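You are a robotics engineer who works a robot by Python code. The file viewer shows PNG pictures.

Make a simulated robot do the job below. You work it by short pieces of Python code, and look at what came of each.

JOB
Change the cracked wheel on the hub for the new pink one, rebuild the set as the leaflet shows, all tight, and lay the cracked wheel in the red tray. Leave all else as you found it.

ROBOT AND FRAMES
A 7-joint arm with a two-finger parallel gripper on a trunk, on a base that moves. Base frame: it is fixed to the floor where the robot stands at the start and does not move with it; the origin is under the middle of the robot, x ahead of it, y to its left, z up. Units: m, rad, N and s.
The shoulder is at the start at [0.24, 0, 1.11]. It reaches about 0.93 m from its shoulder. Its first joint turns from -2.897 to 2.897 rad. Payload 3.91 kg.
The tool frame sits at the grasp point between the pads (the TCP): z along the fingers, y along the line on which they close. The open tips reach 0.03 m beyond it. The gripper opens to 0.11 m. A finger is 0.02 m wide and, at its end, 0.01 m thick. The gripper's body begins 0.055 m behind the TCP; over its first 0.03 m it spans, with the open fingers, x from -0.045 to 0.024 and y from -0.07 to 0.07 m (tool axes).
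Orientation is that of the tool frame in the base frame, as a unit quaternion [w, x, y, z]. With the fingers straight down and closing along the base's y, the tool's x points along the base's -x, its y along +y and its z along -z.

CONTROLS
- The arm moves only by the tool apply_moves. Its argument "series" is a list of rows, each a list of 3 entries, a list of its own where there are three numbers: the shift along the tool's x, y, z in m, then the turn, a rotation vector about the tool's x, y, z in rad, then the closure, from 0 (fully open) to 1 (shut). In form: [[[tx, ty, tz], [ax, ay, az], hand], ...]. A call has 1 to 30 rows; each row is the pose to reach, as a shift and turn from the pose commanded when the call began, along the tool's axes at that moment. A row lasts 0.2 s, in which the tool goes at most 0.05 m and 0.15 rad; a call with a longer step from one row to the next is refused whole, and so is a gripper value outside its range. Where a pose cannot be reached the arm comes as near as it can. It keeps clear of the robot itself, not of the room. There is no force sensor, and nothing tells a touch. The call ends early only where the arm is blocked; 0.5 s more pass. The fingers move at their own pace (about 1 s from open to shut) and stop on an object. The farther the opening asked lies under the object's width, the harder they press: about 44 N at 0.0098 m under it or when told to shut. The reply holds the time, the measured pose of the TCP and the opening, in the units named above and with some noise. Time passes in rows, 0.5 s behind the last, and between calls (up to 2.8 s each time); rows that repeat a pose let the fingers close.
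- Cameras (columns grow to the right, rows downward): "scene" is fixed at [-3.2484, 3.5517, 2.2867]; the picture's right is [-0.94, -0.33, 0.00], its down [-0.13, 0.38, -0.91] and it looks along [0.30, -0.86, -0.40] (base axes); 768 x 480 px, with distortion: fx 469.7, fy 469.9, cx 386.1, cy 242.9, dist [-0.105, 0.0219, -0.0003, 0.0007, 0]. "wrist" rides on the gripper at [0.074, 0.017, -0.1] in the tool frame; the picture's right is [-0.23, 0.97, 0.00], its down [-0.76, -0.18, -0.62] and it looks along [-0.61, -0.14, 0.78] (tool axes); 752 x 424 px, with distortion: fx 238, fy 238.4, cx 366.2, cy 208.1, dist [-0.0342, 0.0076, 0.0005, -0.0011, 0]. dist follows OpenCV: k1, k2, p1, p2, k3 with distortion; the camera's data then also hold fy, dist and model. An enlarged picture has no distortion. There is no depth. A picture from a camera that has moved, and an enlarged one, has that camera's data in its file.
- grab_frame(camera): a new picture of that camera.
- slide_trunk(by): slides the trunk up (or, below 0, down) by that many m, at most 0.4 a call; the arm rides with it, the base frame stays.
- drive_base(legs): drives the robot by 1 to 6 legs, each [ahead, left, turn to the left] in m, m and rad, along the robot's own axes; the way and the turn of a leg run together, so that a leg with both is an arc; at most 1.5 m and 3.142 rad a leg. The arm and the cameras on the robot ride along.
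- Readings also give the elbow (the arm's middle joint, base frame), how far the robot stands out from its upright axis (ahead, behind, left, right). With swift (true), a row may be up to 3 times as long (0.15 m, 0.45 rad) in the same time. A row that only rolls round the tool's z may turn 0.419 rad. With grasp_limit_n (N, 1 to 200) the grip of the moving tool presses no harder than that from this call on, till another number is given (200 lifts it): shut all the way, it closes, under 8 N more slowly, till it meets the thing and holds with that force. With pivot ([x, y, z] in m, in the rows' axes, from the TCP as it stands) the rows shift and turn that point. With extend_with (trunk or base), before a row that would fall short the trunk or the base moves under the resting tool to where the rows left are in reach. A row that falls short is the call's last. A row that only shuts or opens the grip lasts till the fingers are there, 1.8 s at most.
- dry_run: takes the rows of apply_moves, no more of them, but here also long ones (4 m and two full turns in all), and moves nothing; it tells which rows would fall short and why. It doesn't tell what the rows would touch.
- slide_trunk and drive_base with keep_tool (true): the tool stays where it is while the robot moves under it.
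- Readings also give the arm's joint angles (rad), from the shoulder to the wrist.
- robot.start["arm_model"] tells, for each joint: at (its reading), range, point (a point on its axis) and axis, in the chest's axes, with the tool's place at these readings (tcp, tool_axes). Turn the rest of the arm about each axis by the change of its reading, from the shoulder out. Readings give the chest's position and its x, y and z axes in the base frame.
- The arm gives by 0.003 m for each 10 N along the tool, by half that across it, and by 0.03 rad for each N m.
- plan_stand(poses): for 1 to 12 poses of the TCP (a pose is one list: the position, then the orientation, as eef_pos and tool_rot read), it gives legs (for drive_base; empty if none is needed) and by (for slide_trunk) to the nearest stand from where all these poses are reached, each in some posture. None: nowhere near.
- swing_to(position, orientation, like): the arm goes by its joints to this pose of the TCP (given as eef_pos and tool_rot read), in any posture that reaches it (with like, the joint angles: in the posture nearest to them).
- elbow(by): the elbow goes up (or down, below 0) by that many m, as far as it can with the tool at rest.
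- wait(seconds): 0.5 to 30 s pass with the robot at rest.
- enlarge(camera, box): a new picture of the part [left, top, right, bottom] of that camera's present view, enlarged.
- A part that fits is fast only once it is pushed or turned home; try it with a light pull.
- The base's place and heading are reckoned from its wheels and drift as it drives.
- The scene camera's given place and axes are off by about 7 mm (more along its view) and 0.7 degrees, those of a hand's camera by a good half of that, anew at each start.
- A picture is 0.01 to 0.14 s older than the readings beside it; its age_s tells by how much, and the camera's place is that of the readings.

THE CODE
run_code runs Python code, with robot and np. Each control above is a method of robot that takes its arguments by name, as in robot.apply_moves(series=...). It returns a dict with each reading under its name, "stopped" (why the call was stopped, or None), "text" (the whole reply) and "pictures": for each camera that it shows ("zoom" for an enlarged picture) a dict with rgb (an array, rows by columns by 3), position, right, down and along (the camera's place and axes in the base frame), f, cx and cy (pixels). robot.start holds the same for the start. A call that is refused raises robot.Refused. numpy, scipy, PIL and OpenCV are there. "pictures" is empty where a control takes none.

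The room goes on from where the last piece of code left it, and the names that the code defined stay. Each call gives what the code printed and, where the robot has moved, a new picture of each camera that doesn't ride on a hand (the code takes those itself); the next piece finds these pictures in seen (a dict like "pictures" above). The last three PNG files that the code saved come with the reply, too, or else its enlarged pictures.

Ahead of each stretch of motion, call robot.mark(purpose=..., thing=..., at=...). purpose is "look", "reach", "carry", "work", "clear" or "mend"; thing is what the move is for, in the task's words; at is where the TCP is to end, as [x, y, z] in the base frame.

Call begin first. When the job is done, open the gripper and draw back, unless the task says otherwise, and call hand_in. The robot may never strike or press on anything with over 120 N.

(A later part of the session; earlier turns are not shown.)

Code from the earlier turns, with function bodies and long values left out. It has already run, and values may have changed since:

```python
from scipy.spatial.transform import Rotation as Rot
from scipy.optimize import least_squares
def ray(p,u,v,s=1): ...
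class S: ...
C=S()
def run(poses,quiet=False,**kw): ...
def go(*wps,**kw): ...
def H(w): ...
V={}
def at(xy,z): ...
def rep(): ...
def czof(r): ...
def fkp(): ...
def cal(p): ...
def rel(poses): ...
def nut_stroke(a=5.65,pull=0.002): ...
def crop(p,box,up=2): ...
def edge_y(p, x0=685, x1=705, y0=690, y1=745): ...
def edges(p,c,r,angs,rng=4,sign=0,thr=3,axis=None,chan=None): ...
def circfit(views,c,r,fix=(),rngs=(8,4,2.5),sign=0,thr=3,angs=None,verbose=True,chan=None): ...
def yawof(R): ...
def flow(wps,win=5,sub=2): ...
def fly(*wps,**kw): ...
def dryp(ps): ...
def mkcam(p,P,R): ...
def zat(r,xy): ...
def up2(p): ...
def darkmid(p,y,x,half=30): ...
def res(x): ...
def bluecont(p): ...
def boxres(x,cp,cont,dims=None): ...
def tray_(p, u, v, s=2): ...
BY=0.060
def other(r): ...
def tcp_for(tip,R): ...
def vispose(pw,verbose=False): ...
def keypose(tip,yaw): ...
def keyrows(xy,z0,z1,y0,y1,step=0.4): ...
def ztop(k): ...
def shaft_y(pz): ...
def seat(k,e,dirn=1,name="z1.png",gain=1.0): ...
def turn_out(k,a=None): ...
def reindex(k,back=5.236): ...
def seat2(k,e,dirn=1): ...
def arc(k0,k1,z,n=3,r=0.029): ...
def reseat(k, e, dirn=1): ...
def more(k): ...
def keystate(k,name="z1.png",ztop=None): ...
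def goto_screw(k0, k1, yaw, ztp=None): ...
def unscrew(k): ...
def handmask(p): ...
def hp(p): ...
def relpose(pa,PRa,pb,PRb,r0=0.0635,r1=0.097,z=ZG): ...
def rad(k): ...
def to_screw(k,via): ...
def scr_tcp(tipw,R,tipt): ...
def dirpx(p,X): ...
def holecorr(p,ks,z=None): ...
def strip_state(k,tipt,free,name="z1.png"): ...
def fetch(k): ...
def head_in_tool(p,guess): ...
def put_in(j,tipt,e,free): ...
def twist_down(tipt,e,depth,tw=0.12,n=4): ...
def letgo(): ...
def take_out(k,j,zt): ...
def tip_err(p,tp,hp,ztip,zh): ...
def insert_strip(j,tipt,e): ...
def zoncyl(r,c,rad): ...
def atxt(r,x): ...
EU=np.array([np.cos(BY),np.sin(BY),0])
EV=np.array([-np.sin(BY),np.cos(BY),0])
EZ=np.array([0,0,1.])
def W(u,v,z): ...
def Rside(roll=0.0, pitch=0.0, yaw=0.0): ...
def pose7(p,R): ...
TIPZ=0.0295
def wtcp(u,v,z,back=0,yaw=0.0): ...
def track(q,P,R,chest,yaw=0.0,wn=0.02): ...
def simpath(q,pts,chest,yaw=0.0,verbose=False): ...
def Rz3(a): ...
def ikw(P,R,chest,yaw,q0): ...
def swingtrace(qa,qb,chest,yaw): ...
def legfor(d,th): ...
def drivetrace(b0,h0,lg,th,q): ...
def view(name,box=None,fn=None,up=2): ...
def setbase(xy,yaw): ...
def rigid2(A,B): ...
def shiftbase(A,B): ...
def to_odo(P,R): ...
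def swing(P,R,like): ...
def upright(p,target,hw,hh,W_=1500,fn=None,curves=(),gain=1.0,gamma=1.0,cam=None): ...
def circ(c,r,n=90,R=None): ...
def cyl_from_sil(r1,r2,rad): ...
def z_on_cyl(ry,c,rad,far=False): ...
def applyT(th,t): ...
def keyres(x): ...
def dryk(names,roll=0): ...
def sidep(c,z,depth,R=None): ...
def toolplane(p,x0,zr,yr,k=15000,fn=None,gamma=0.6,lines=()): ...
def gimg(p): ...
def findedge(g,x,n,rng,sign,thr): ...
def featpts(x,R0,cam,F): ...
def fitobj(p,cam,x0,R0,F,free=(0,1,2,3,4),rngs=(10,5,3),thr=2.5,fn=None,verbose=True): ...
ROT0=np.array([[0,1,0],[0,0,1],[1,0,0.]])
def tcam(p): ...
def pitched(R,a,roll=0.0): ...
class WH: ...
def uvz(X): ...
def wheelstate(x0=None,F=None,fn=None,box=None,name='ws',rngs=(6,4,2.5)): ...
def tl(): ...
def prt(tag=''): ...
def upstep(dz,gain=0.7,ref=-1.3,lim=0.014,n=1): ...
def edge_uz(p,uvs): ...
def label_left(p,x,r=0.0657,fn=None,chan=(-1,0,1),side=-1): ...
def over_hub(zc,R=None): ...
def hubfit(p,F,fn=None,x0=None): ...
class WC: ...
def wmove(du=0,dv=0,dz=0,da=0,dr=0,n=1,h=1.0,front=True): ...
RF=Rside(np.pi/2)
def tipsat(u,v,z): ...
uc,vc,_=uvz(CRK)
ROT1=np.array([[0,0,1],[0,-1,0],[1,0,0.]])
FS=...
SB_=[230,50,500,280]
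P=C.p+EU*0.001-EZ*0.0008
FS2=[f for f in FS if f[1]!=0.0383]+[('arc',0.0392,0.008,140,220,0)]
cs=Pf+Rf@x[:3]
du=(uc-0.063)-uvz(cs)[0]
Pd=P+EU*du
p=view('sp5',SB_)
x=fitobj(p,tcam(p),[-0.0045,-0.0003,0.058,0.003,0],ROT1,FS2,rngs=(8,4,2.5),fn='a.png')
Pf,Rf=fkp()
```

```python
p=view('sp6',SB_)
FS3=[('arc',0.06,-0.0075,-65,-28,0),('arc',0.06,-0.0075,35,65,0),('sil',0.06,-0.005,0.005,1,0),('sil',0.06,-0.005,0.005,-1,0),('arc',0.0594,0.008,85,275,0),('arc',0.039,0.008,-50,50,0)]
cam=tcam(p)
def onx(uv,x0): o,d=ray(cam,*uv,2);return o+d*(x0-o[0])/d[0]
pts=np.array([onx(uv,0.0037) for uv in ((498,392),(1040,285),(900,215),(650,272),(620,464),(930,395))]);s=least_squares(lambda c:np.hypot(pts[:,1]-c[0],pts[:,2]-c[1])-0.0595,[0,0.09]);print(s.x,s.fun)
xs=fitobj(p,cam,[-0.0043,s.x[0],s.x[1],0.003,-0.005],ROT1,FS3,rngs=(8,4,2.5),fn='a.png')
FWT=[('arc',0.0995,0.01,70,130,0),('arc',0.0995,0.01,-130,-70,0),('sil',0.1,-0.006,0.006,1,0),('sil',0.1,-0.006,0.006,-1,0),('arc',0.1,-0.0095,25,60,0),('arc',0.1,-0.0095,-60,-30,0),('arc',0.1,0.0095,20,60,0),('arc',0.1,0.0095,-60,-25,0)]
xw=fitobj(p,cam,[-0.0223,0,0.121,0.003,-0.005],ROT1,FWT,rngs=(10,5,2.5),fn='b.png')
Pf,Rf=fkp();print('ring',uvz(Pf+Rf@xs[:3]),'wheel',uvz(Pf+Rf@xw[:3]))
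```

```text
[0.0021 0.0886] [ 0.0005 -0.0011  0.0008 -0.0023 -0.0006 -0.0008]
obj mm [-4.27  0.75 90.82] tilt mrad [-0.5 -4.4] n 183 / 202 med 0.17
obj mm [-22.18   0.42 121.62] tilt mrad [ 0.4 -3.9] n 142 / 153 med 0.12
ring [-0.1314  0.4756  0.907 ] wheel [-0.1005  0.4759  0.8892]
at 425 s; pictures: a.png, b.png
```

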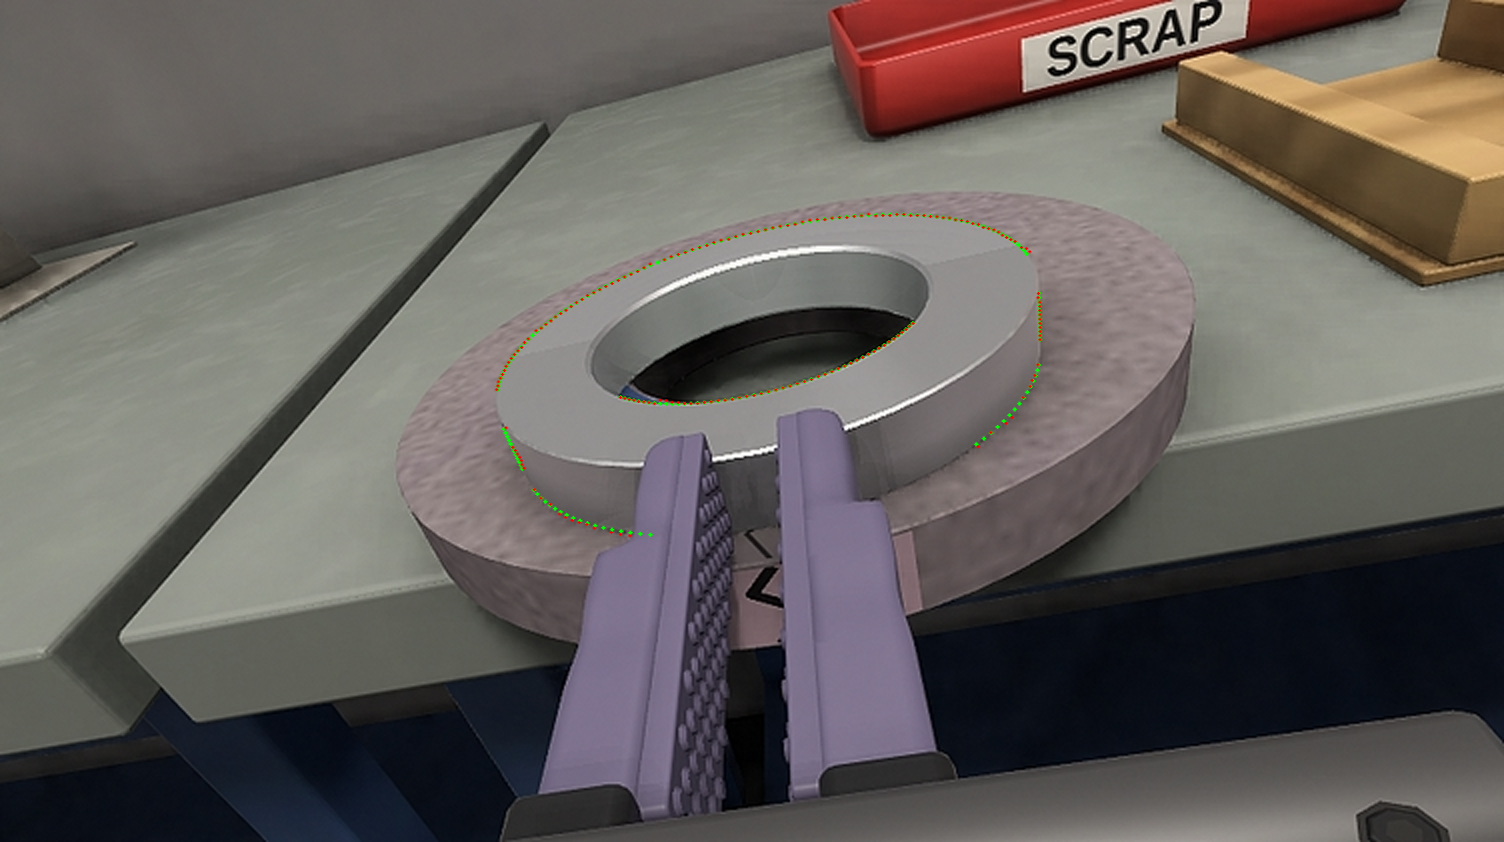

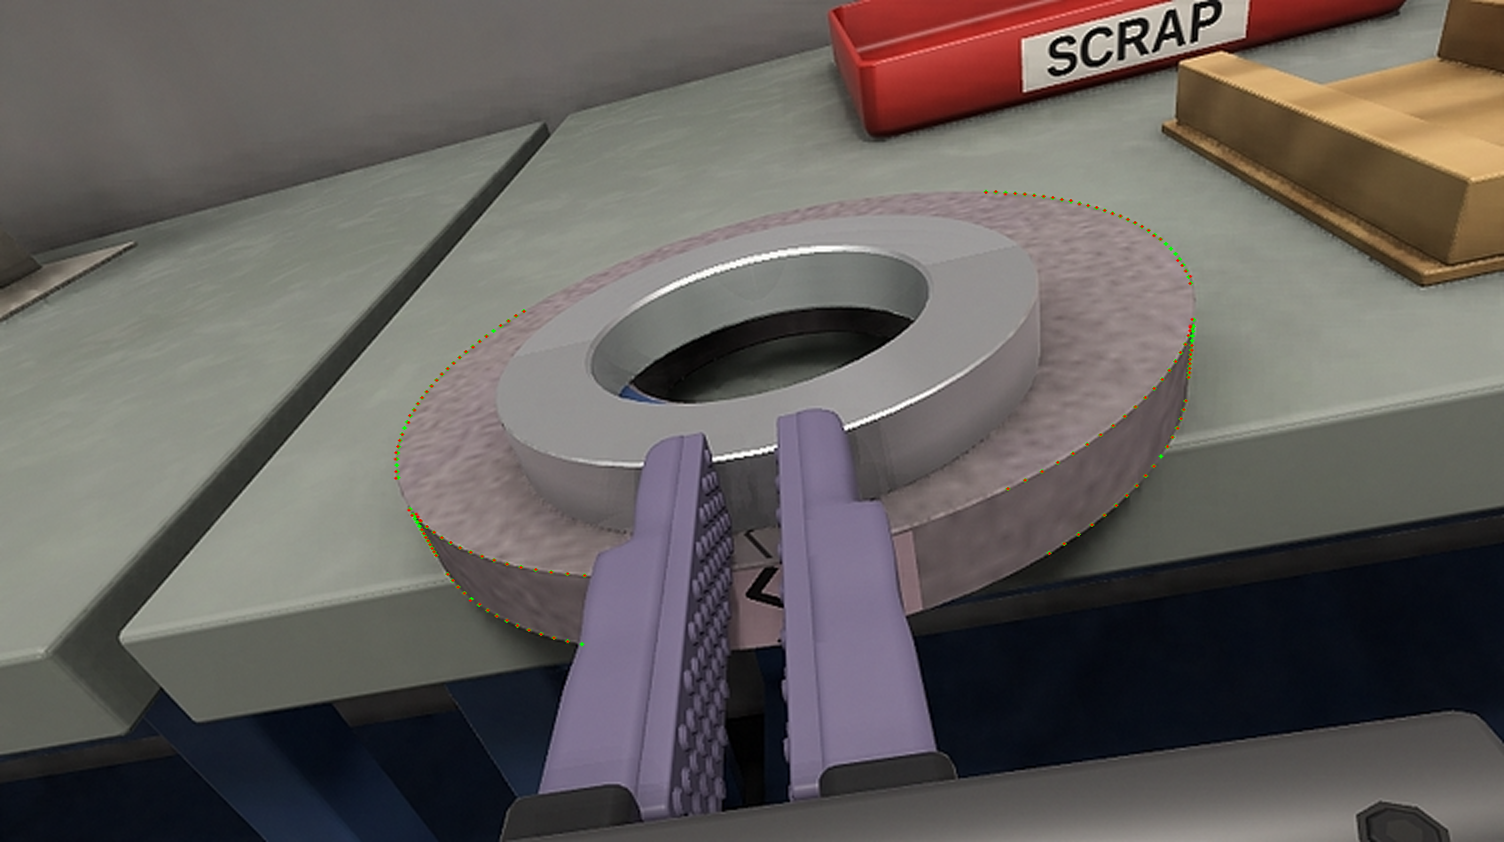

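```python
us,vs_,zs=uvz(Pf+Rf@xs[:3]);uw,vw,zw=uvz(Pf+Rf@xw[:3])
RHK=pitched(RF,-0.7)
def hook(u,z,R=RHK): return W(u,vs_,z)-R@np.array([-0.01,0,TIPZ])
ztop_=zs+0.008
a_=pitched(RF,-0.25)
ps=flow([(C.p-EU*0.003+EZ*0.008,None,H(0.02),0.008),(hook(-0.19,ztop_+0.014,a_),a_,None,0.02),(hook(us-0.012,ztop_+0.012),RHK,None,0.02),(hook(us-0.012,ztop_-0.009),None,None,0.008)])
print([uvz(p[0]+p[1]@np.array([-0.01,0,TIPZ]))[[0,2]].tolist() for p in ps]);dryp(ps)
robot.mark(purpose="mend",thing="spacer ring",at=[float(x) for x in hook(uw-0.064-0.023,ztop_-0.009)])
run(ps);rep();view('sp7',SB_,'a.png');Pf,Rf=fkp();print(uvz(Pf+Rf@np.array([-0.01,0,TIPZ])))
```

```text
[[-0.1931, 0.9026], [-0.194, 0.9068], [-0.1935, 0.9144], [-0.19, 0.9228], [-0.1819, 0.9273], [-0.1695, 0.9276], [-0.1563, 0.9271], [-0.1472, 0.9249], [-0.1434, 0.92], [-0.1434, 0.913], [-0.1434, 0.9081], [-0.1434, 0.906]]
every row is in reach
t 427.5 cmd [0.729  0.4276 0.9327] dp mm [ 2.4 -1.7 -0.3] dr [-0.003 -0.006  0.003] w 0.0204 q [-0.675, 2.056, 2.286, 1.676, 0.721, 0.019, 0.311] cz 1.1286
FK [0.7302 0.4263 0.9338] err mm [ 1.11 -1.29  1.16] rot mrad [-0.2 -5.6 -3.6] w 0.0204 q [-0.675  2.056  2.286  1.676  0.721  0.019  0.311] [0.116, -0.0155, 1.1286]
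[-0.1422  0.4742  0.9073]
at 428 s; pictures: scene, a.png
```

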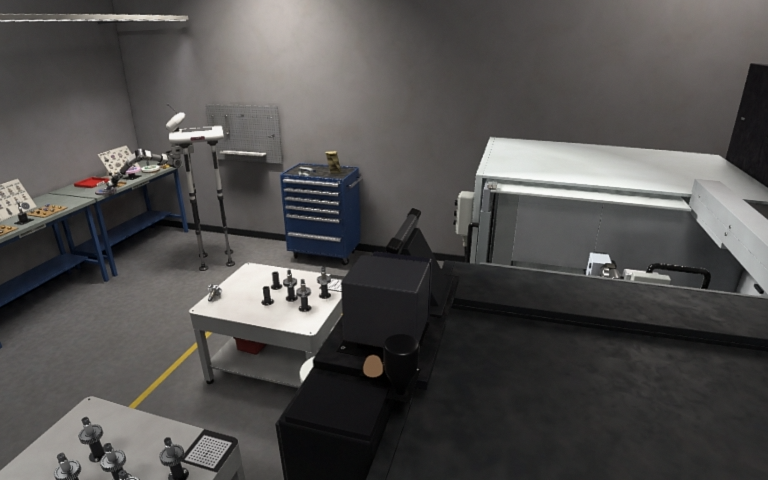

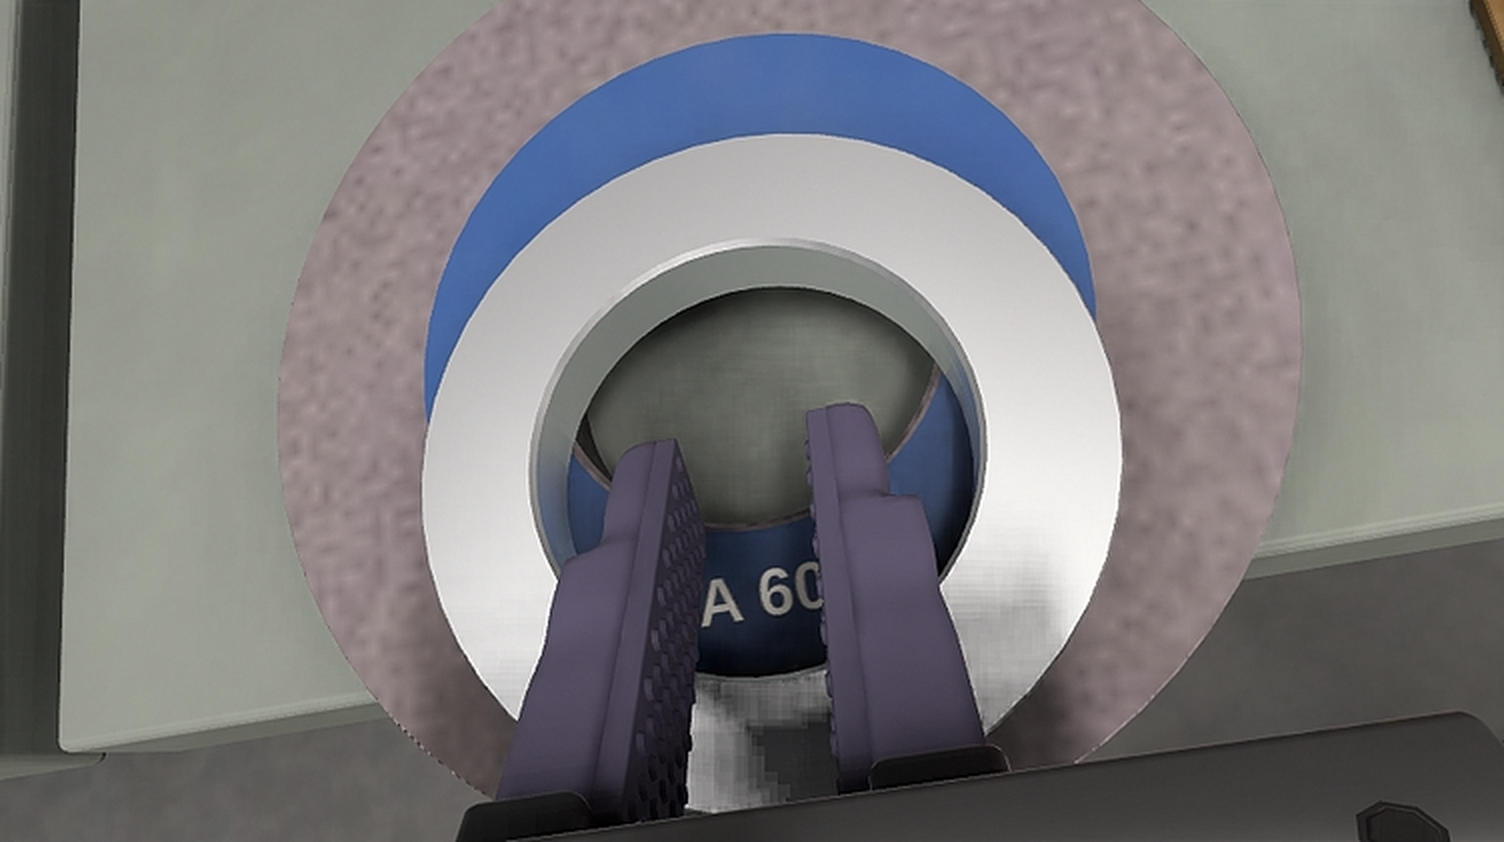

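```python
def wfit(p,c,F,rngs=(8,4,2.5),fn=None,free=(0,1,2)):
    x=fitobj(p,cal(p),np.r_[c,0,0],np.eye(3),F,free=free,rngs=rngs,fn=fn,verbose=False);return x[:3]
def ringwheel(p,ur,fn=None):
    r_=circfit([p],W(ur,vs_,0.9152),0.0597,fix='r',rngs=(14,6,3),angs=np.radians(np.arange(-100,100,3))+BY,verbose=False)
    w_=circfit([p],W(uw,vw,0.8994),0.0657,fix='r',rngs=(14,6,3),angs=np.radians(np.arange(-75,75,3))+BY,verbose=False)
    print('ring',uvz(r_[:3]),'wheel',uvz(w_[:3]));return r_[:3],w_[:3]
ringwheel(V['sp7'],us)
fly((hook(uw-0.063-0.023,ztop_-0.009),None,None,0.008));rep()
p=view('sp8',[220,20,510,280],'a.png');r_,w_=ringwheel(p,uw-0.062)
```

```text
ring [-0.1311  0.4744  0.9155] wheel [-0.1009  0.4748  0.9005]
rows 8
t 429.4 cmd [0.686  0.425  0.9327] dp mm [ 2.7 -2.3  2. ] dr [ 0.    -0.004  0.006] w 0.0203 q [-0.782, 2.094, 2.265, 1.801, 0.737, -0.017, 0.33] cz 1.1287
FK [0.6874 0.4238 0.935 ] err mm [ 1.4  -1.24  2.35] rot mrad [-2.4 -3.8 -3.8] w 0.0203 q [-0.782  2.094  2.265  1.801  0.737 -0.017  0.33 ] [0.1159, -0.0156, 1.1287]
ring [-0.1591  0.4746  0.915 ] wheel [-0.1008  0.4743  0.9004]
at 429 s; pictures: scene, a.png
```

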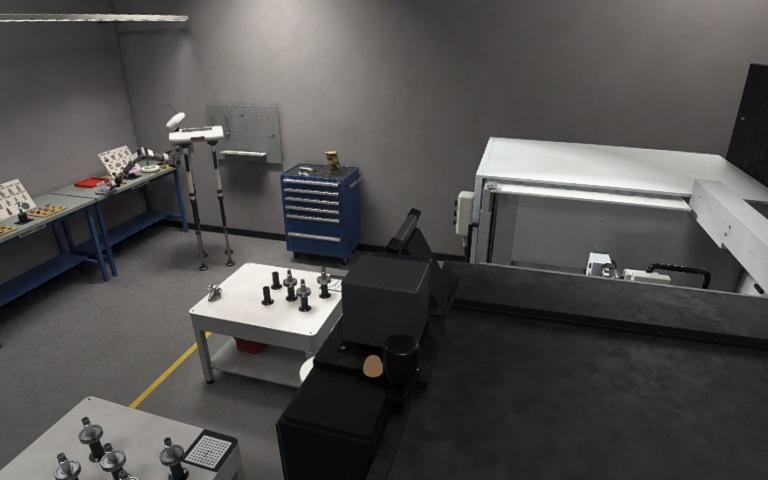

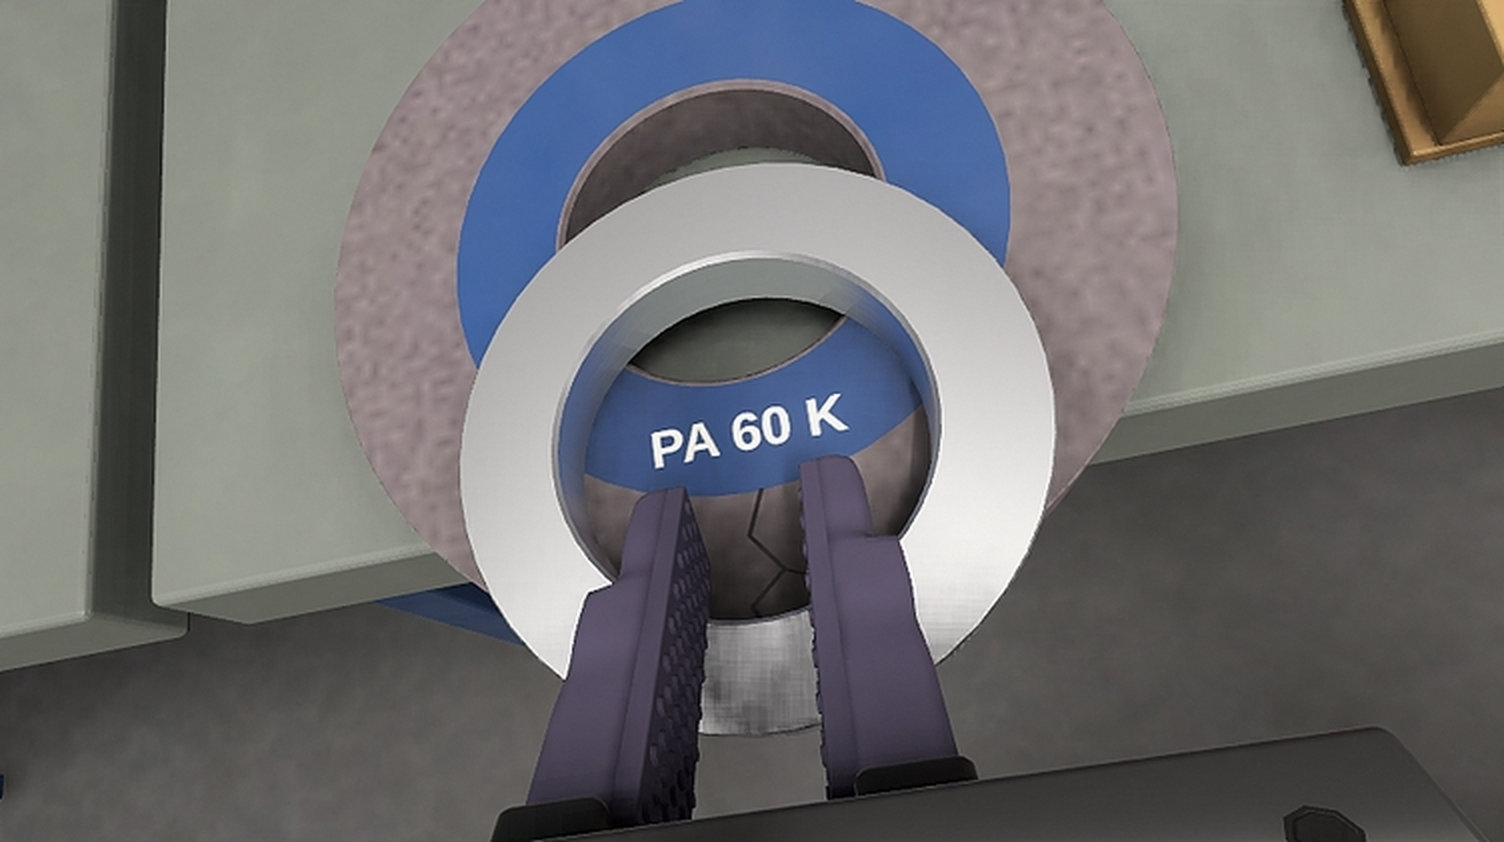

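```python
go((C.p-EU*0.004,None,None,0.003),quiet=True)
p=view('sp9',[220,20,510,280]);r_,w_=ringwheel(p,-0.163);ur,vr,_=uvz(r_)
def tipsR(u,v,z,R): return W(u,v,z)-R[:,2]*TIPZ
Rm=Rot.from_matrix(np.array([RHK,Rside(0)])).mean().as_matrix()
ps=flow([(C.p+EU*0.002+EZ*0.022,None,None,0.012),(tipsR(-0.245,vr,0.935,Rm),Rm,H(0.025),0.02),(tipsR(-0.25,vr,0.9075,Rside(0)),Rside(0),None,0.02),(tipsR(ur-0.06-0.008,vr,0.9075,Rside(0)),None,None,0.012)])
def lowest_near(ps,c,rad):
    out=[]
    for P_,R_,h in ps:
        w=0.055*(1-h);X=P_+np.array([[a,s*b,z] for a in(-0.01,0.01) for s in(-1,1) for b,z in((w,0.0295),(w+0.0105,0.0295),(w+0.0143,0),(w+0.0143,-0.04))])@R_.T
        m=np.linalg.norm(X[:,:2]-c[:2],axis=1)<rad;out.append(round(X[m,2].min(),4) if m.any() else None)
    return out
print(lowest_near(ps,r_,0.064));dryp(ps)
```

```text
ring [-0.1633  0.4747  0.9144] wheel [-0.1012  0.4748  0.8995]
[np.float64(0.9093), np.float64(0.917), np.float64(0.9237), np.float64(0.9247), np.float64(0.9216), np.float64(0.9189), np.float64(0.9313), None, None, None, None, None, None, None, None, None, None, None]
every row is in reach
at 430 s; pictures: scene, 601_zoom.png
```

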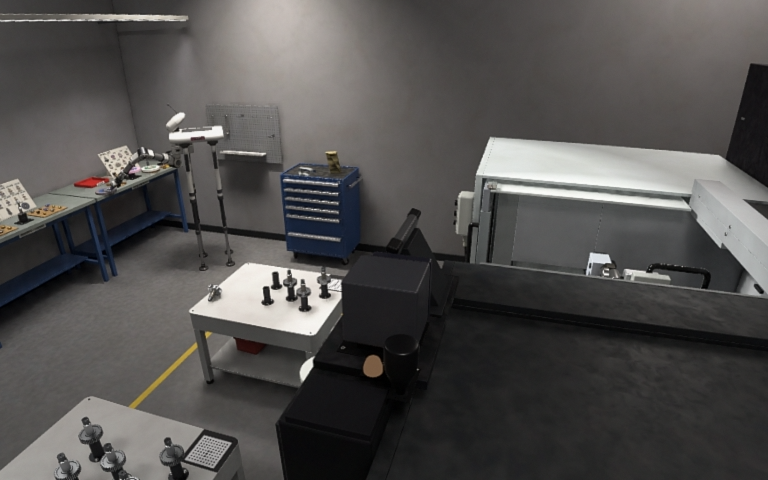

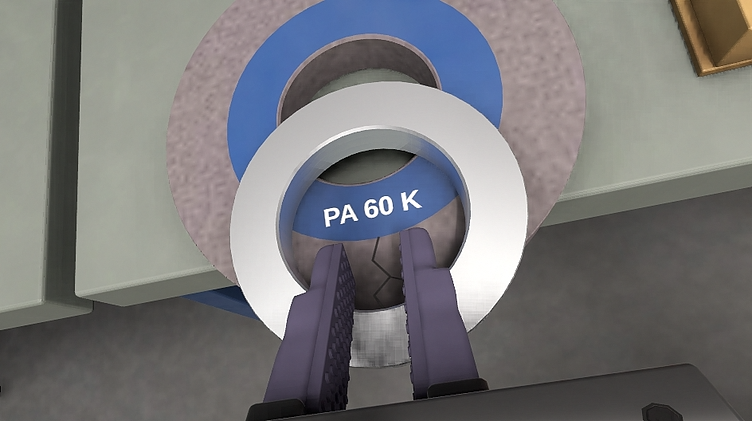

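```python
ps=flow([(C.p+EU*0.002+EZ*0.03,None,None,0.015),(tipsR(-0.25,vr,0.95,Rm),Rm,H(0.025),0.02),(tipsR(-0.255,vr,0.9075,Rside(0)),Rside(0),None,0.02),(tipsR(ur-0.06-0.006,vr,0.9075,Rside(0)),None,None,0.012)])
print(lowest_near(ps,r_,0.064))
robot.mark(purpose="reach",thing="spacer ring",at=[float(x) for x in tipsR(ur-0.0425,vr,0.9075,Rside(0))])
run(ps);rep()
p=view('sq0',[260,30,460,270])
FR=[('arc',0.06,0.0073,-60,10,0),('arc',0.06,-0.0073,-60,5,0),('sil',0.06,-0.005,0.005,1,0),('sil',0.06,-0.005,0.005,-1,0)]
x=fitobj(p,tcam(p),[0,0,0.0955,0,0],ROT0,FR,free=(0,1,2),rngs=(10,5,2.5),fn='a.png');Pf,Rf=fkp();print(uvz(Pf+Rf@x[:3]))
```

```text
[np.float64(0.9096), np.float64(0.918), np.float64(0.9286), np.float64(0.9335), np.float64(0.9329), np.float64(0.9311), np.float64(0.9442), np.float64(0.9617), None, None, None, None, None, None, None, None, None, None, None]
t 434.3 cmd [0.63   0.4207 0.9075] dp mm [ 1.1 -1.5  0. ] dr [0.004 0.004 0.004] w 0.024 q [-1.391, 1.019, 1.789, 1.883, 0.412, 0.07, 0.182] cz 1.1286
FK [0.6297 0.4201 0.9081] err mm [-0.31 -0.6   0.57] rot mrad [ 4.3  2.3 -2.4] w 0.024 q [-1.391  1.019  1.789  1.883  0.412  0.07   0.182] [0.116, -0.0155, 1.1286]
obj mm [ 0.31  0.57 94.79] tilt mrad [0. 0.] n 87 / 91 med 0.33
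[-0.1644  0.4742  0.9085]
at 434 s; pictures: scene, a.png
```

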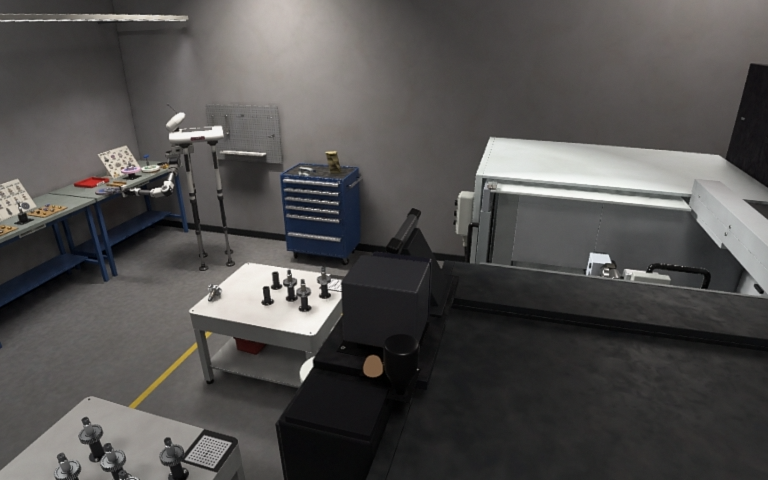

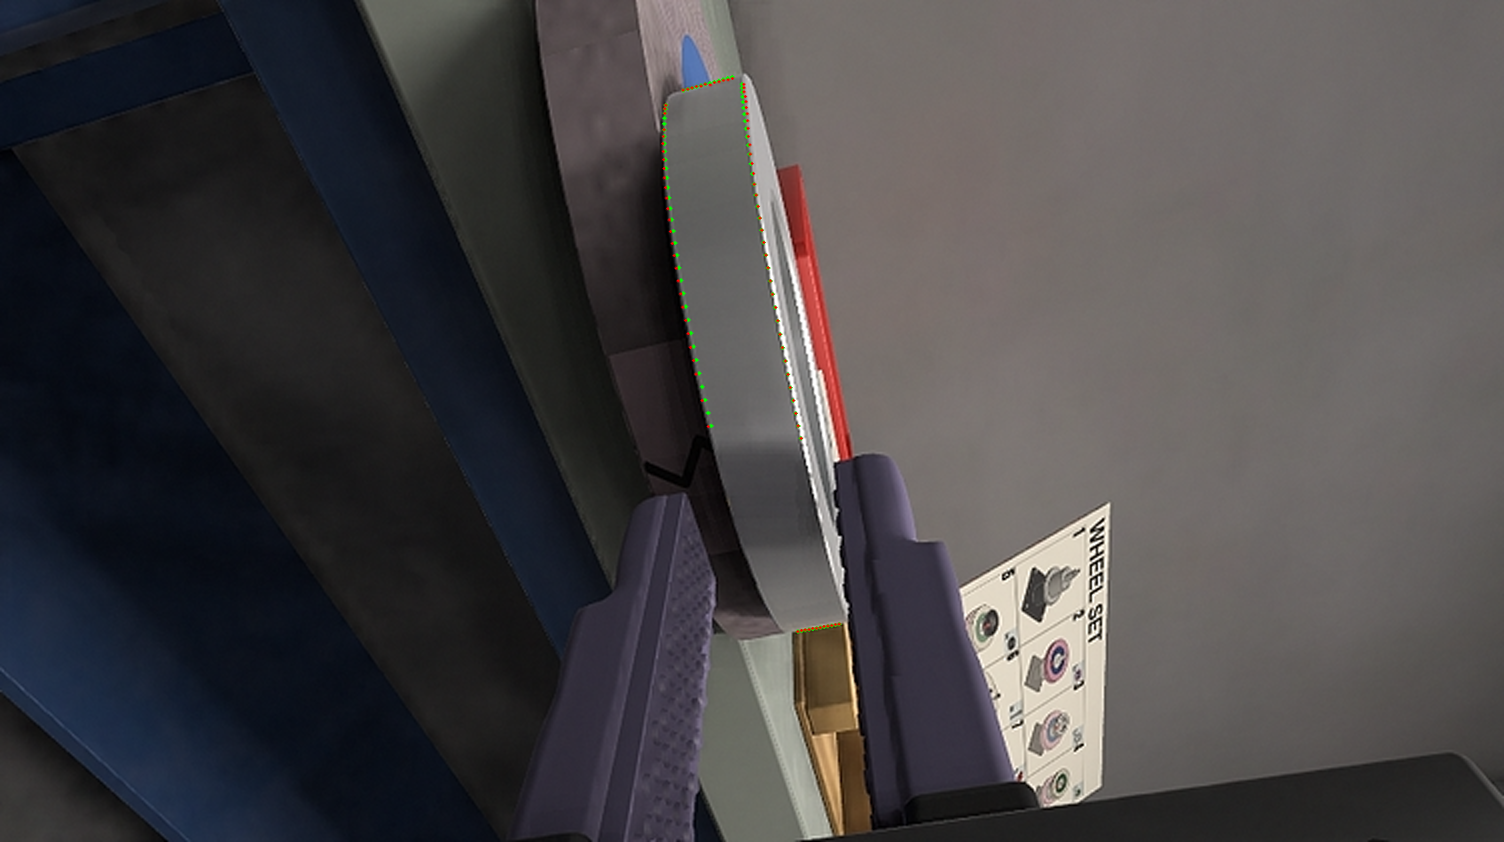

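```python
Pg=C.p+EU*0.0226+EZ*0.0007+EV*0.0003
fly((Pg,None,None,0.009),quiet=True)
robot.mark(purpose="carry",thing="spacer ring",at=[float(x) for x in tipsR(-0.0425,0,0.993,Rside(0))])
run([(Pg,C.R,1.0),(Pg+EZ*0.003,C.R,1.0),(Pg+EZ*0.009,C.R,1.0),(Pg+EZ*0.018,C.R,1.0)]);rep()
SQ=[260,30,460,280];p=view('sq1',SQ)
x=fitobj(p,tcam(p),[0,0,0.072,0,0],ROT0,FR,rngs=(8,5,2.5),fn='a.png');Pf,Rf=fkp();print(uvz(Pf+Rf@x[:3]))
```

```text
rows 5
t 437.5 cmd [0.6525 0.4224 0.9262] dp mm [ 2.6 -2.  -0.1] dr [-0.001  0.007  0.005] w 0.0156 q [-1.306, 1.066, 1.749, 1.866, 0.382, 0.019, 0.15] cz 1.1286
FK [0.6537 0.4212 0.9272] err mm [ 1.19 -1.14  1.02] rot mrad [-1.1  4.8 -2.1] w 0.0156 q [-1.306  1.066  1.749  1.866  0.382  0.019  0.15 ] [0.1161, -0.0155, 1.1286]
obj mm [-0.67 -2.35 71.1 ] tilt mrad [24.  32.3] n 75 / 91 med 0.25
[-0.164   0.473   0.9245]
at 437 s; pictures: scene, a.png
```

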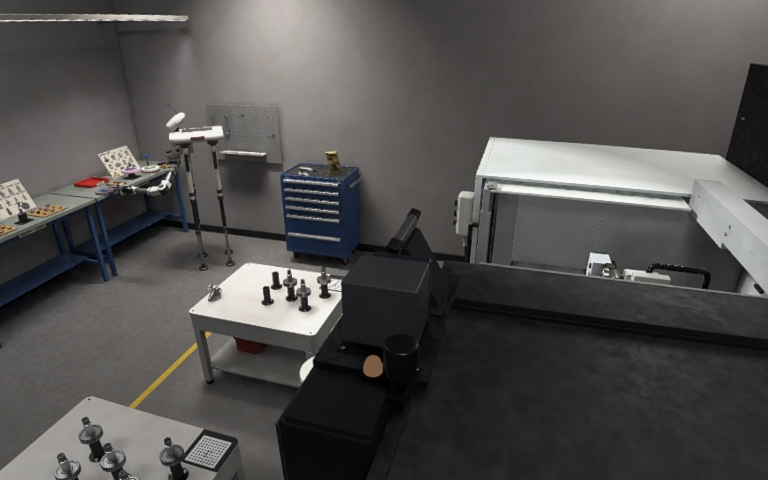

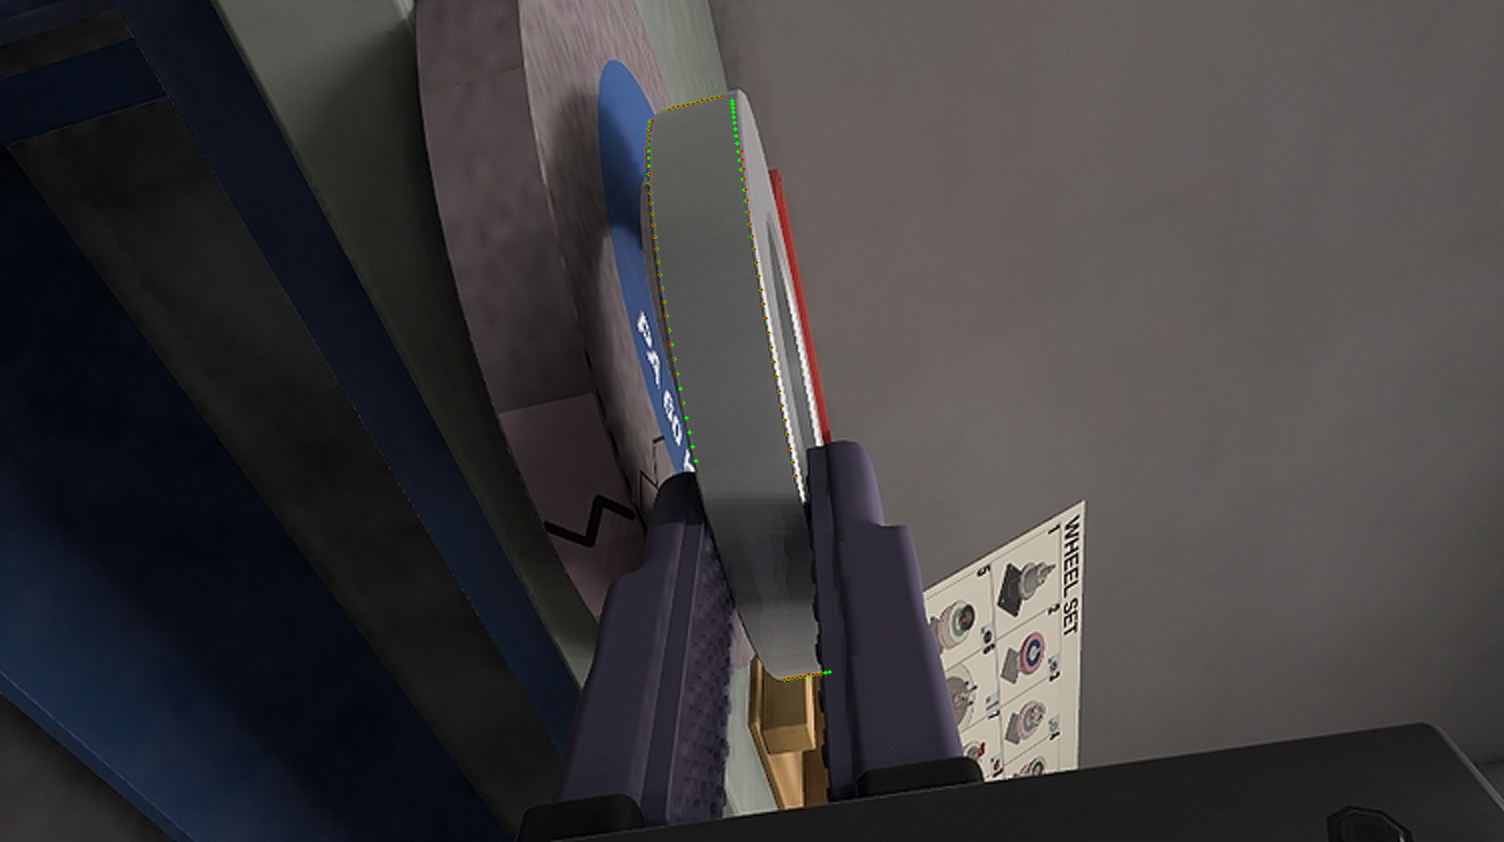

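```python
FR2=[('arc',0.06,0.0073,-55,10,1),('arc',0.06,-0.0073,-62,-5,0),('sil',0.06,-0.005,0.005,1,0),('sil',0.06,-0.005,0.005,-1,0),('arc',0.0593,0.008,-165,-100,0),('arc',0.06,-0.0073,45,62,0)]
for nm,x0 in (('sq0',[0.0003,0.0005,0.0948,0,0]),('sq1',[-0.0007,-0.001,0.0715,0,0.01])):
    p=V[nm];x=fitobj(p,tcam(p),x0,ROT0,FR2,rngs=(6,4,2.5),fn=nm+'.png');P_,R_=cal(p)['tool'];n=R_@ROT0@Rot.from_rotvec([x[3],x[4],0]).as_matrix()[:,2];print('world nose-down',n@EU,'left-up',-n@EV)
view('sq1z',[330,60,410,170],'c.png');
```

```text
obj mm [ 0.33  0.59 94.78] tilt mrad [ 0.9 -0.9] n 122 / 124 med 0.23
world nose-down 0.0011181910367280465 left-up 0.0053448547490852595
obj mm [-0.67 -0.46 71.  ] tilt mrad [10.   3.2] n 117 / 124 med 0.28
world nose-down 0.00807689128415239 left-up 0.009219980162976902
at 437 s; pictures: sq0.png, sq1.png, c.png
```

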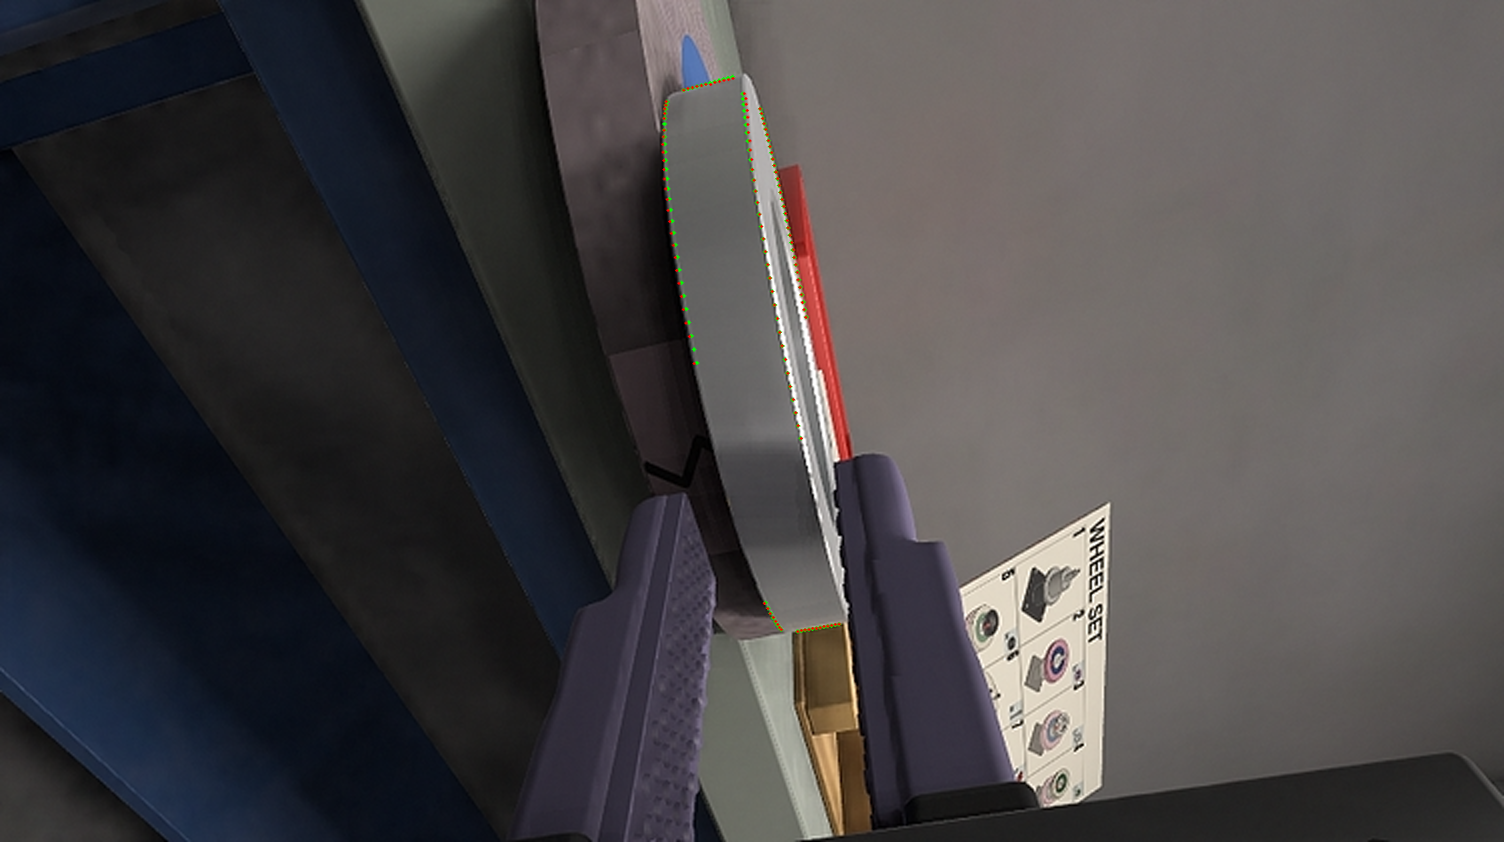

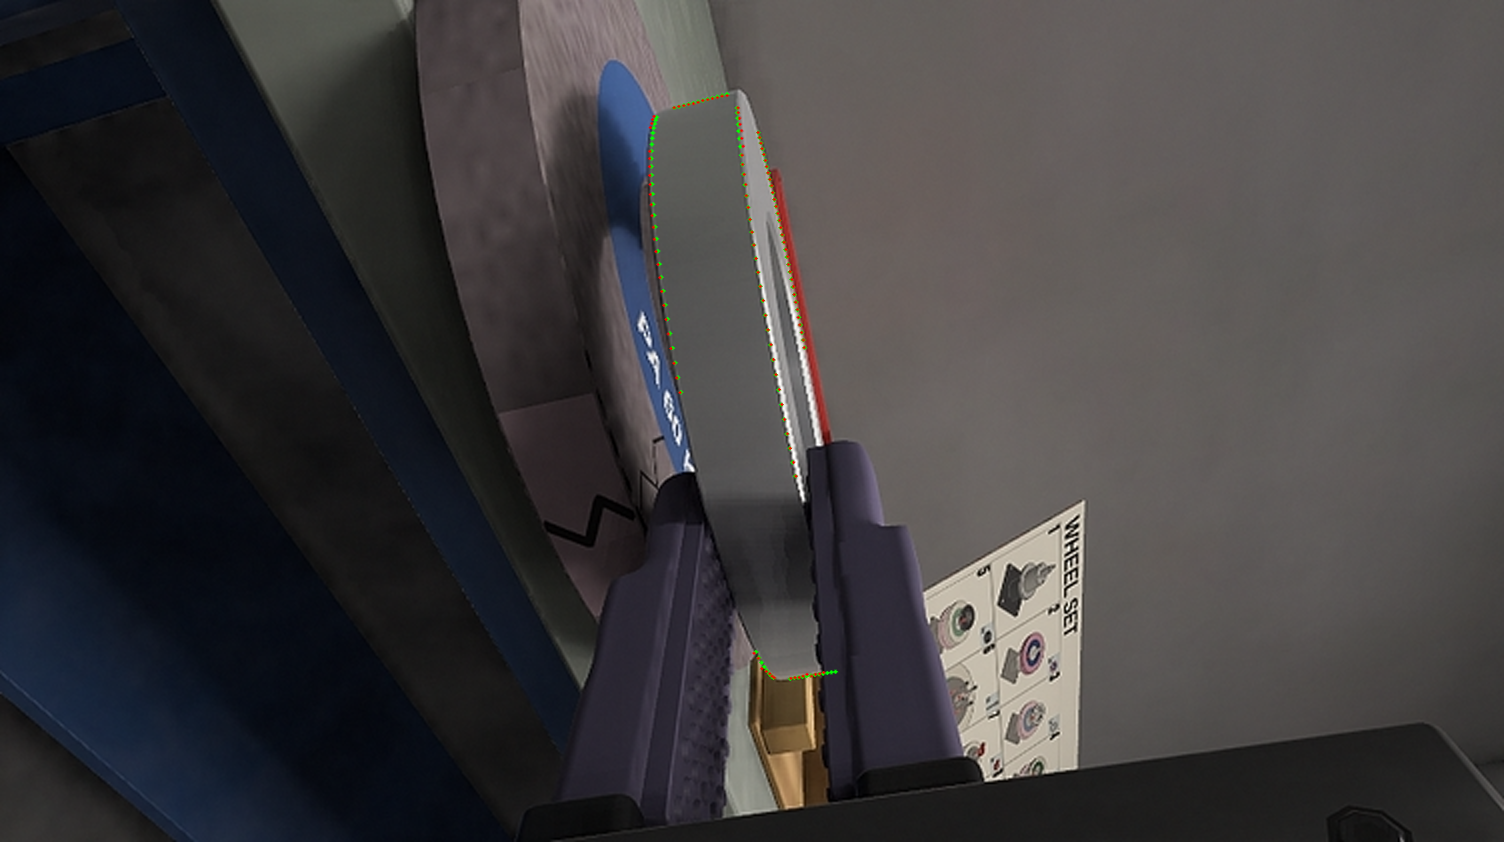

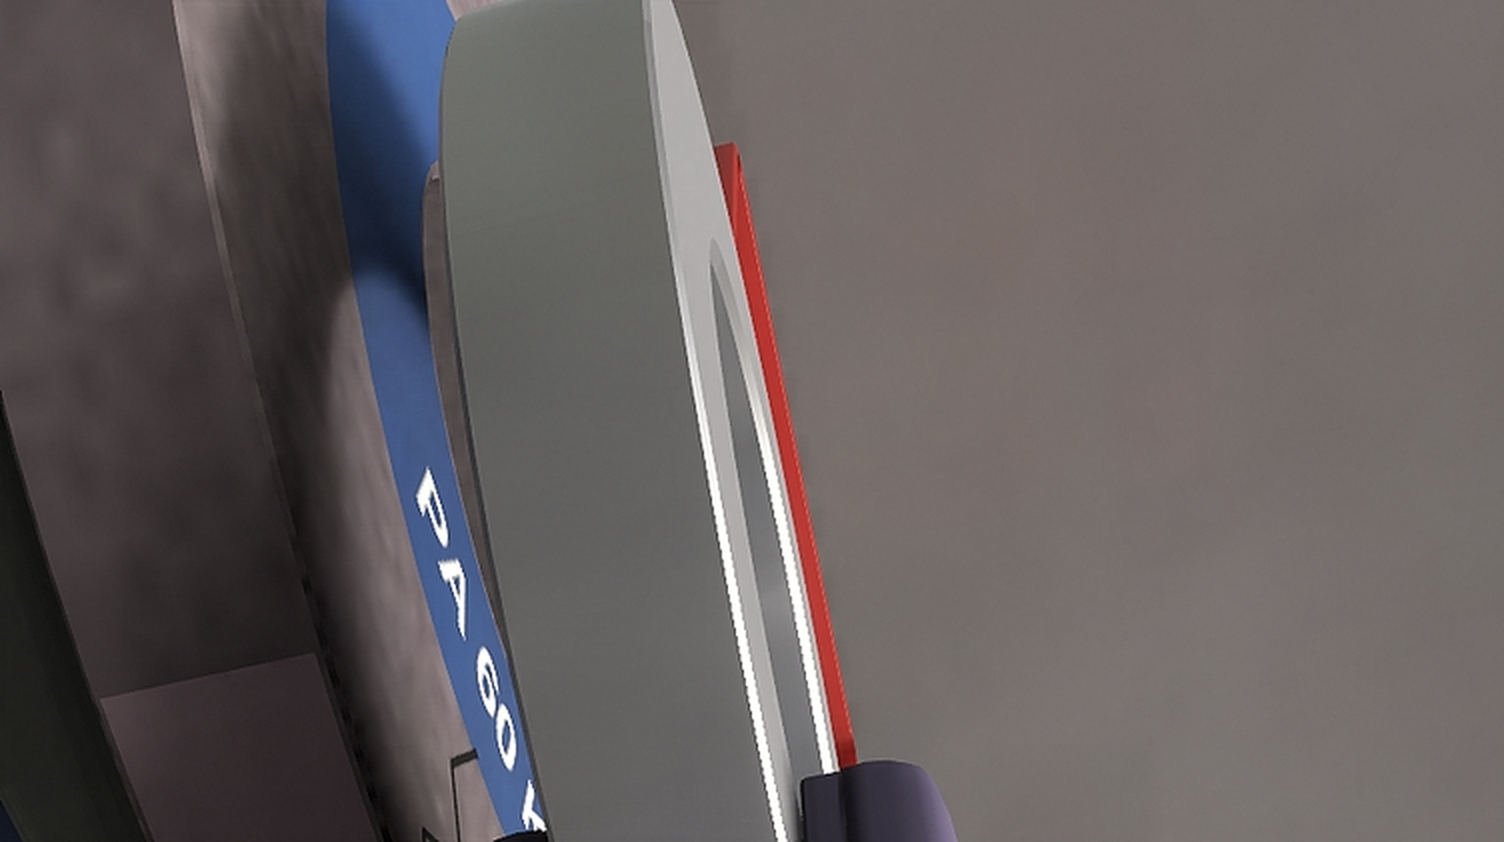

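```python
WH.x=np.array([-0.0007,-0.0003,0.071,0,0])
OFFS=np.array([0.0002,-0.0002,0.001])
Th=over_hub(1.032)-OFFS
ps=flow([(at(C.p,0.96)-EV*0.02+EU*0.005,None,None,0.025),(at(Th,1.075)+EV*0.14-EU*0.03,None,None,0.04),(at(Th,1.09)+EV*0.075,None,None,0.035),(at(Th,1.09)+EV*0.015,None,None,0.03),(at(Th,1.082),None,None,0.015),(at(Th,1.05),None,None,0.018),(Th,None,None,0.01)])
print([uvz(p[0]+p[1]@WH.x[:3]).tolist() for p in ps]);dryp(ps)
run(ps);prt();rep()
p=view('sq2',SQ);x=fitobj(p,tcam(p),WH.x,ROT0,FR2,rngs=(6,4,2.5),fn='a.png')
p=view('sq2h',[200,20,450,270],'b.png')
```

```text
[[-0.1645, 0.4713, 0.931], [-0.1627, 0.4643, 0.9428], [-0.1566, 0.4468, 0.9585], [-0.1458, 0.4194, 0.9725], [-0.1313, 0.3845, 0.9853], [-0.1169, 0.3496, 0.998], [-0.1024, 0.3147, 1.0108], [-0.088, 0.2798, 1.0236], [-0.0735, 0.2449, 1.0364], [-0.0591, 0.21, 1.0491], [-0.0446, 0.1751, 1.0619], [-0.0309, 0.1429, 1.0727], [-0.0182, 0.1142, 1.0807], [-0.0074, 0.0878, 1.0861], [-0.0014, 0.0598, 1.0891], [-0.0002, 0.0322, 1.0892], [-0.0002, 0.0122, 1.0865], [-0.0002, 0.0032, 1.0785], [-0.0002, 0.0002, 1.0657], [-0.0002, 0.0002, 1.0517], [-0.0002, 0.0002, 1.0404], [-0.0002, 0.0002, 1.0338], [-0.0002, 0.0002, 1.031]]
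every row is in reach
t 443.0 cmd [ 0.8457 -0.041   1.0313] dp mm [6.1 0.1 0.1] dr [0.002 0.004 0.004] w 0.0156 q [-0.066, 1.251, 1.588, 1.904, 0.271, -1.203, 0.096] cz 1.1251
 t 443.0 centre [   0.8   -0.3 1030.8] nose-down 3.4 left-up 0.9 | cmd nose-up -0.0 err [ 1.  -0.4  0. ] chest [0.115, -0.0147, 1.1251]
FK [ 0.8467 -0.0413  1.0313] err mm [ 1.   -0.36  0.04] rot mrad [ 0.7  3.4 -1.1] w 0.0156 q [-0.066  1.251  1.588  1.904  0.271 -1.203  0.096] [0.115, -0.0147, 1.1251]
obj mm [ 1.35 -0.29 69.23] tilt mrad [11.6  4.3] n 99 / 124 med 0.35
at 443 s; pictures: scene, a.png, b.png
```

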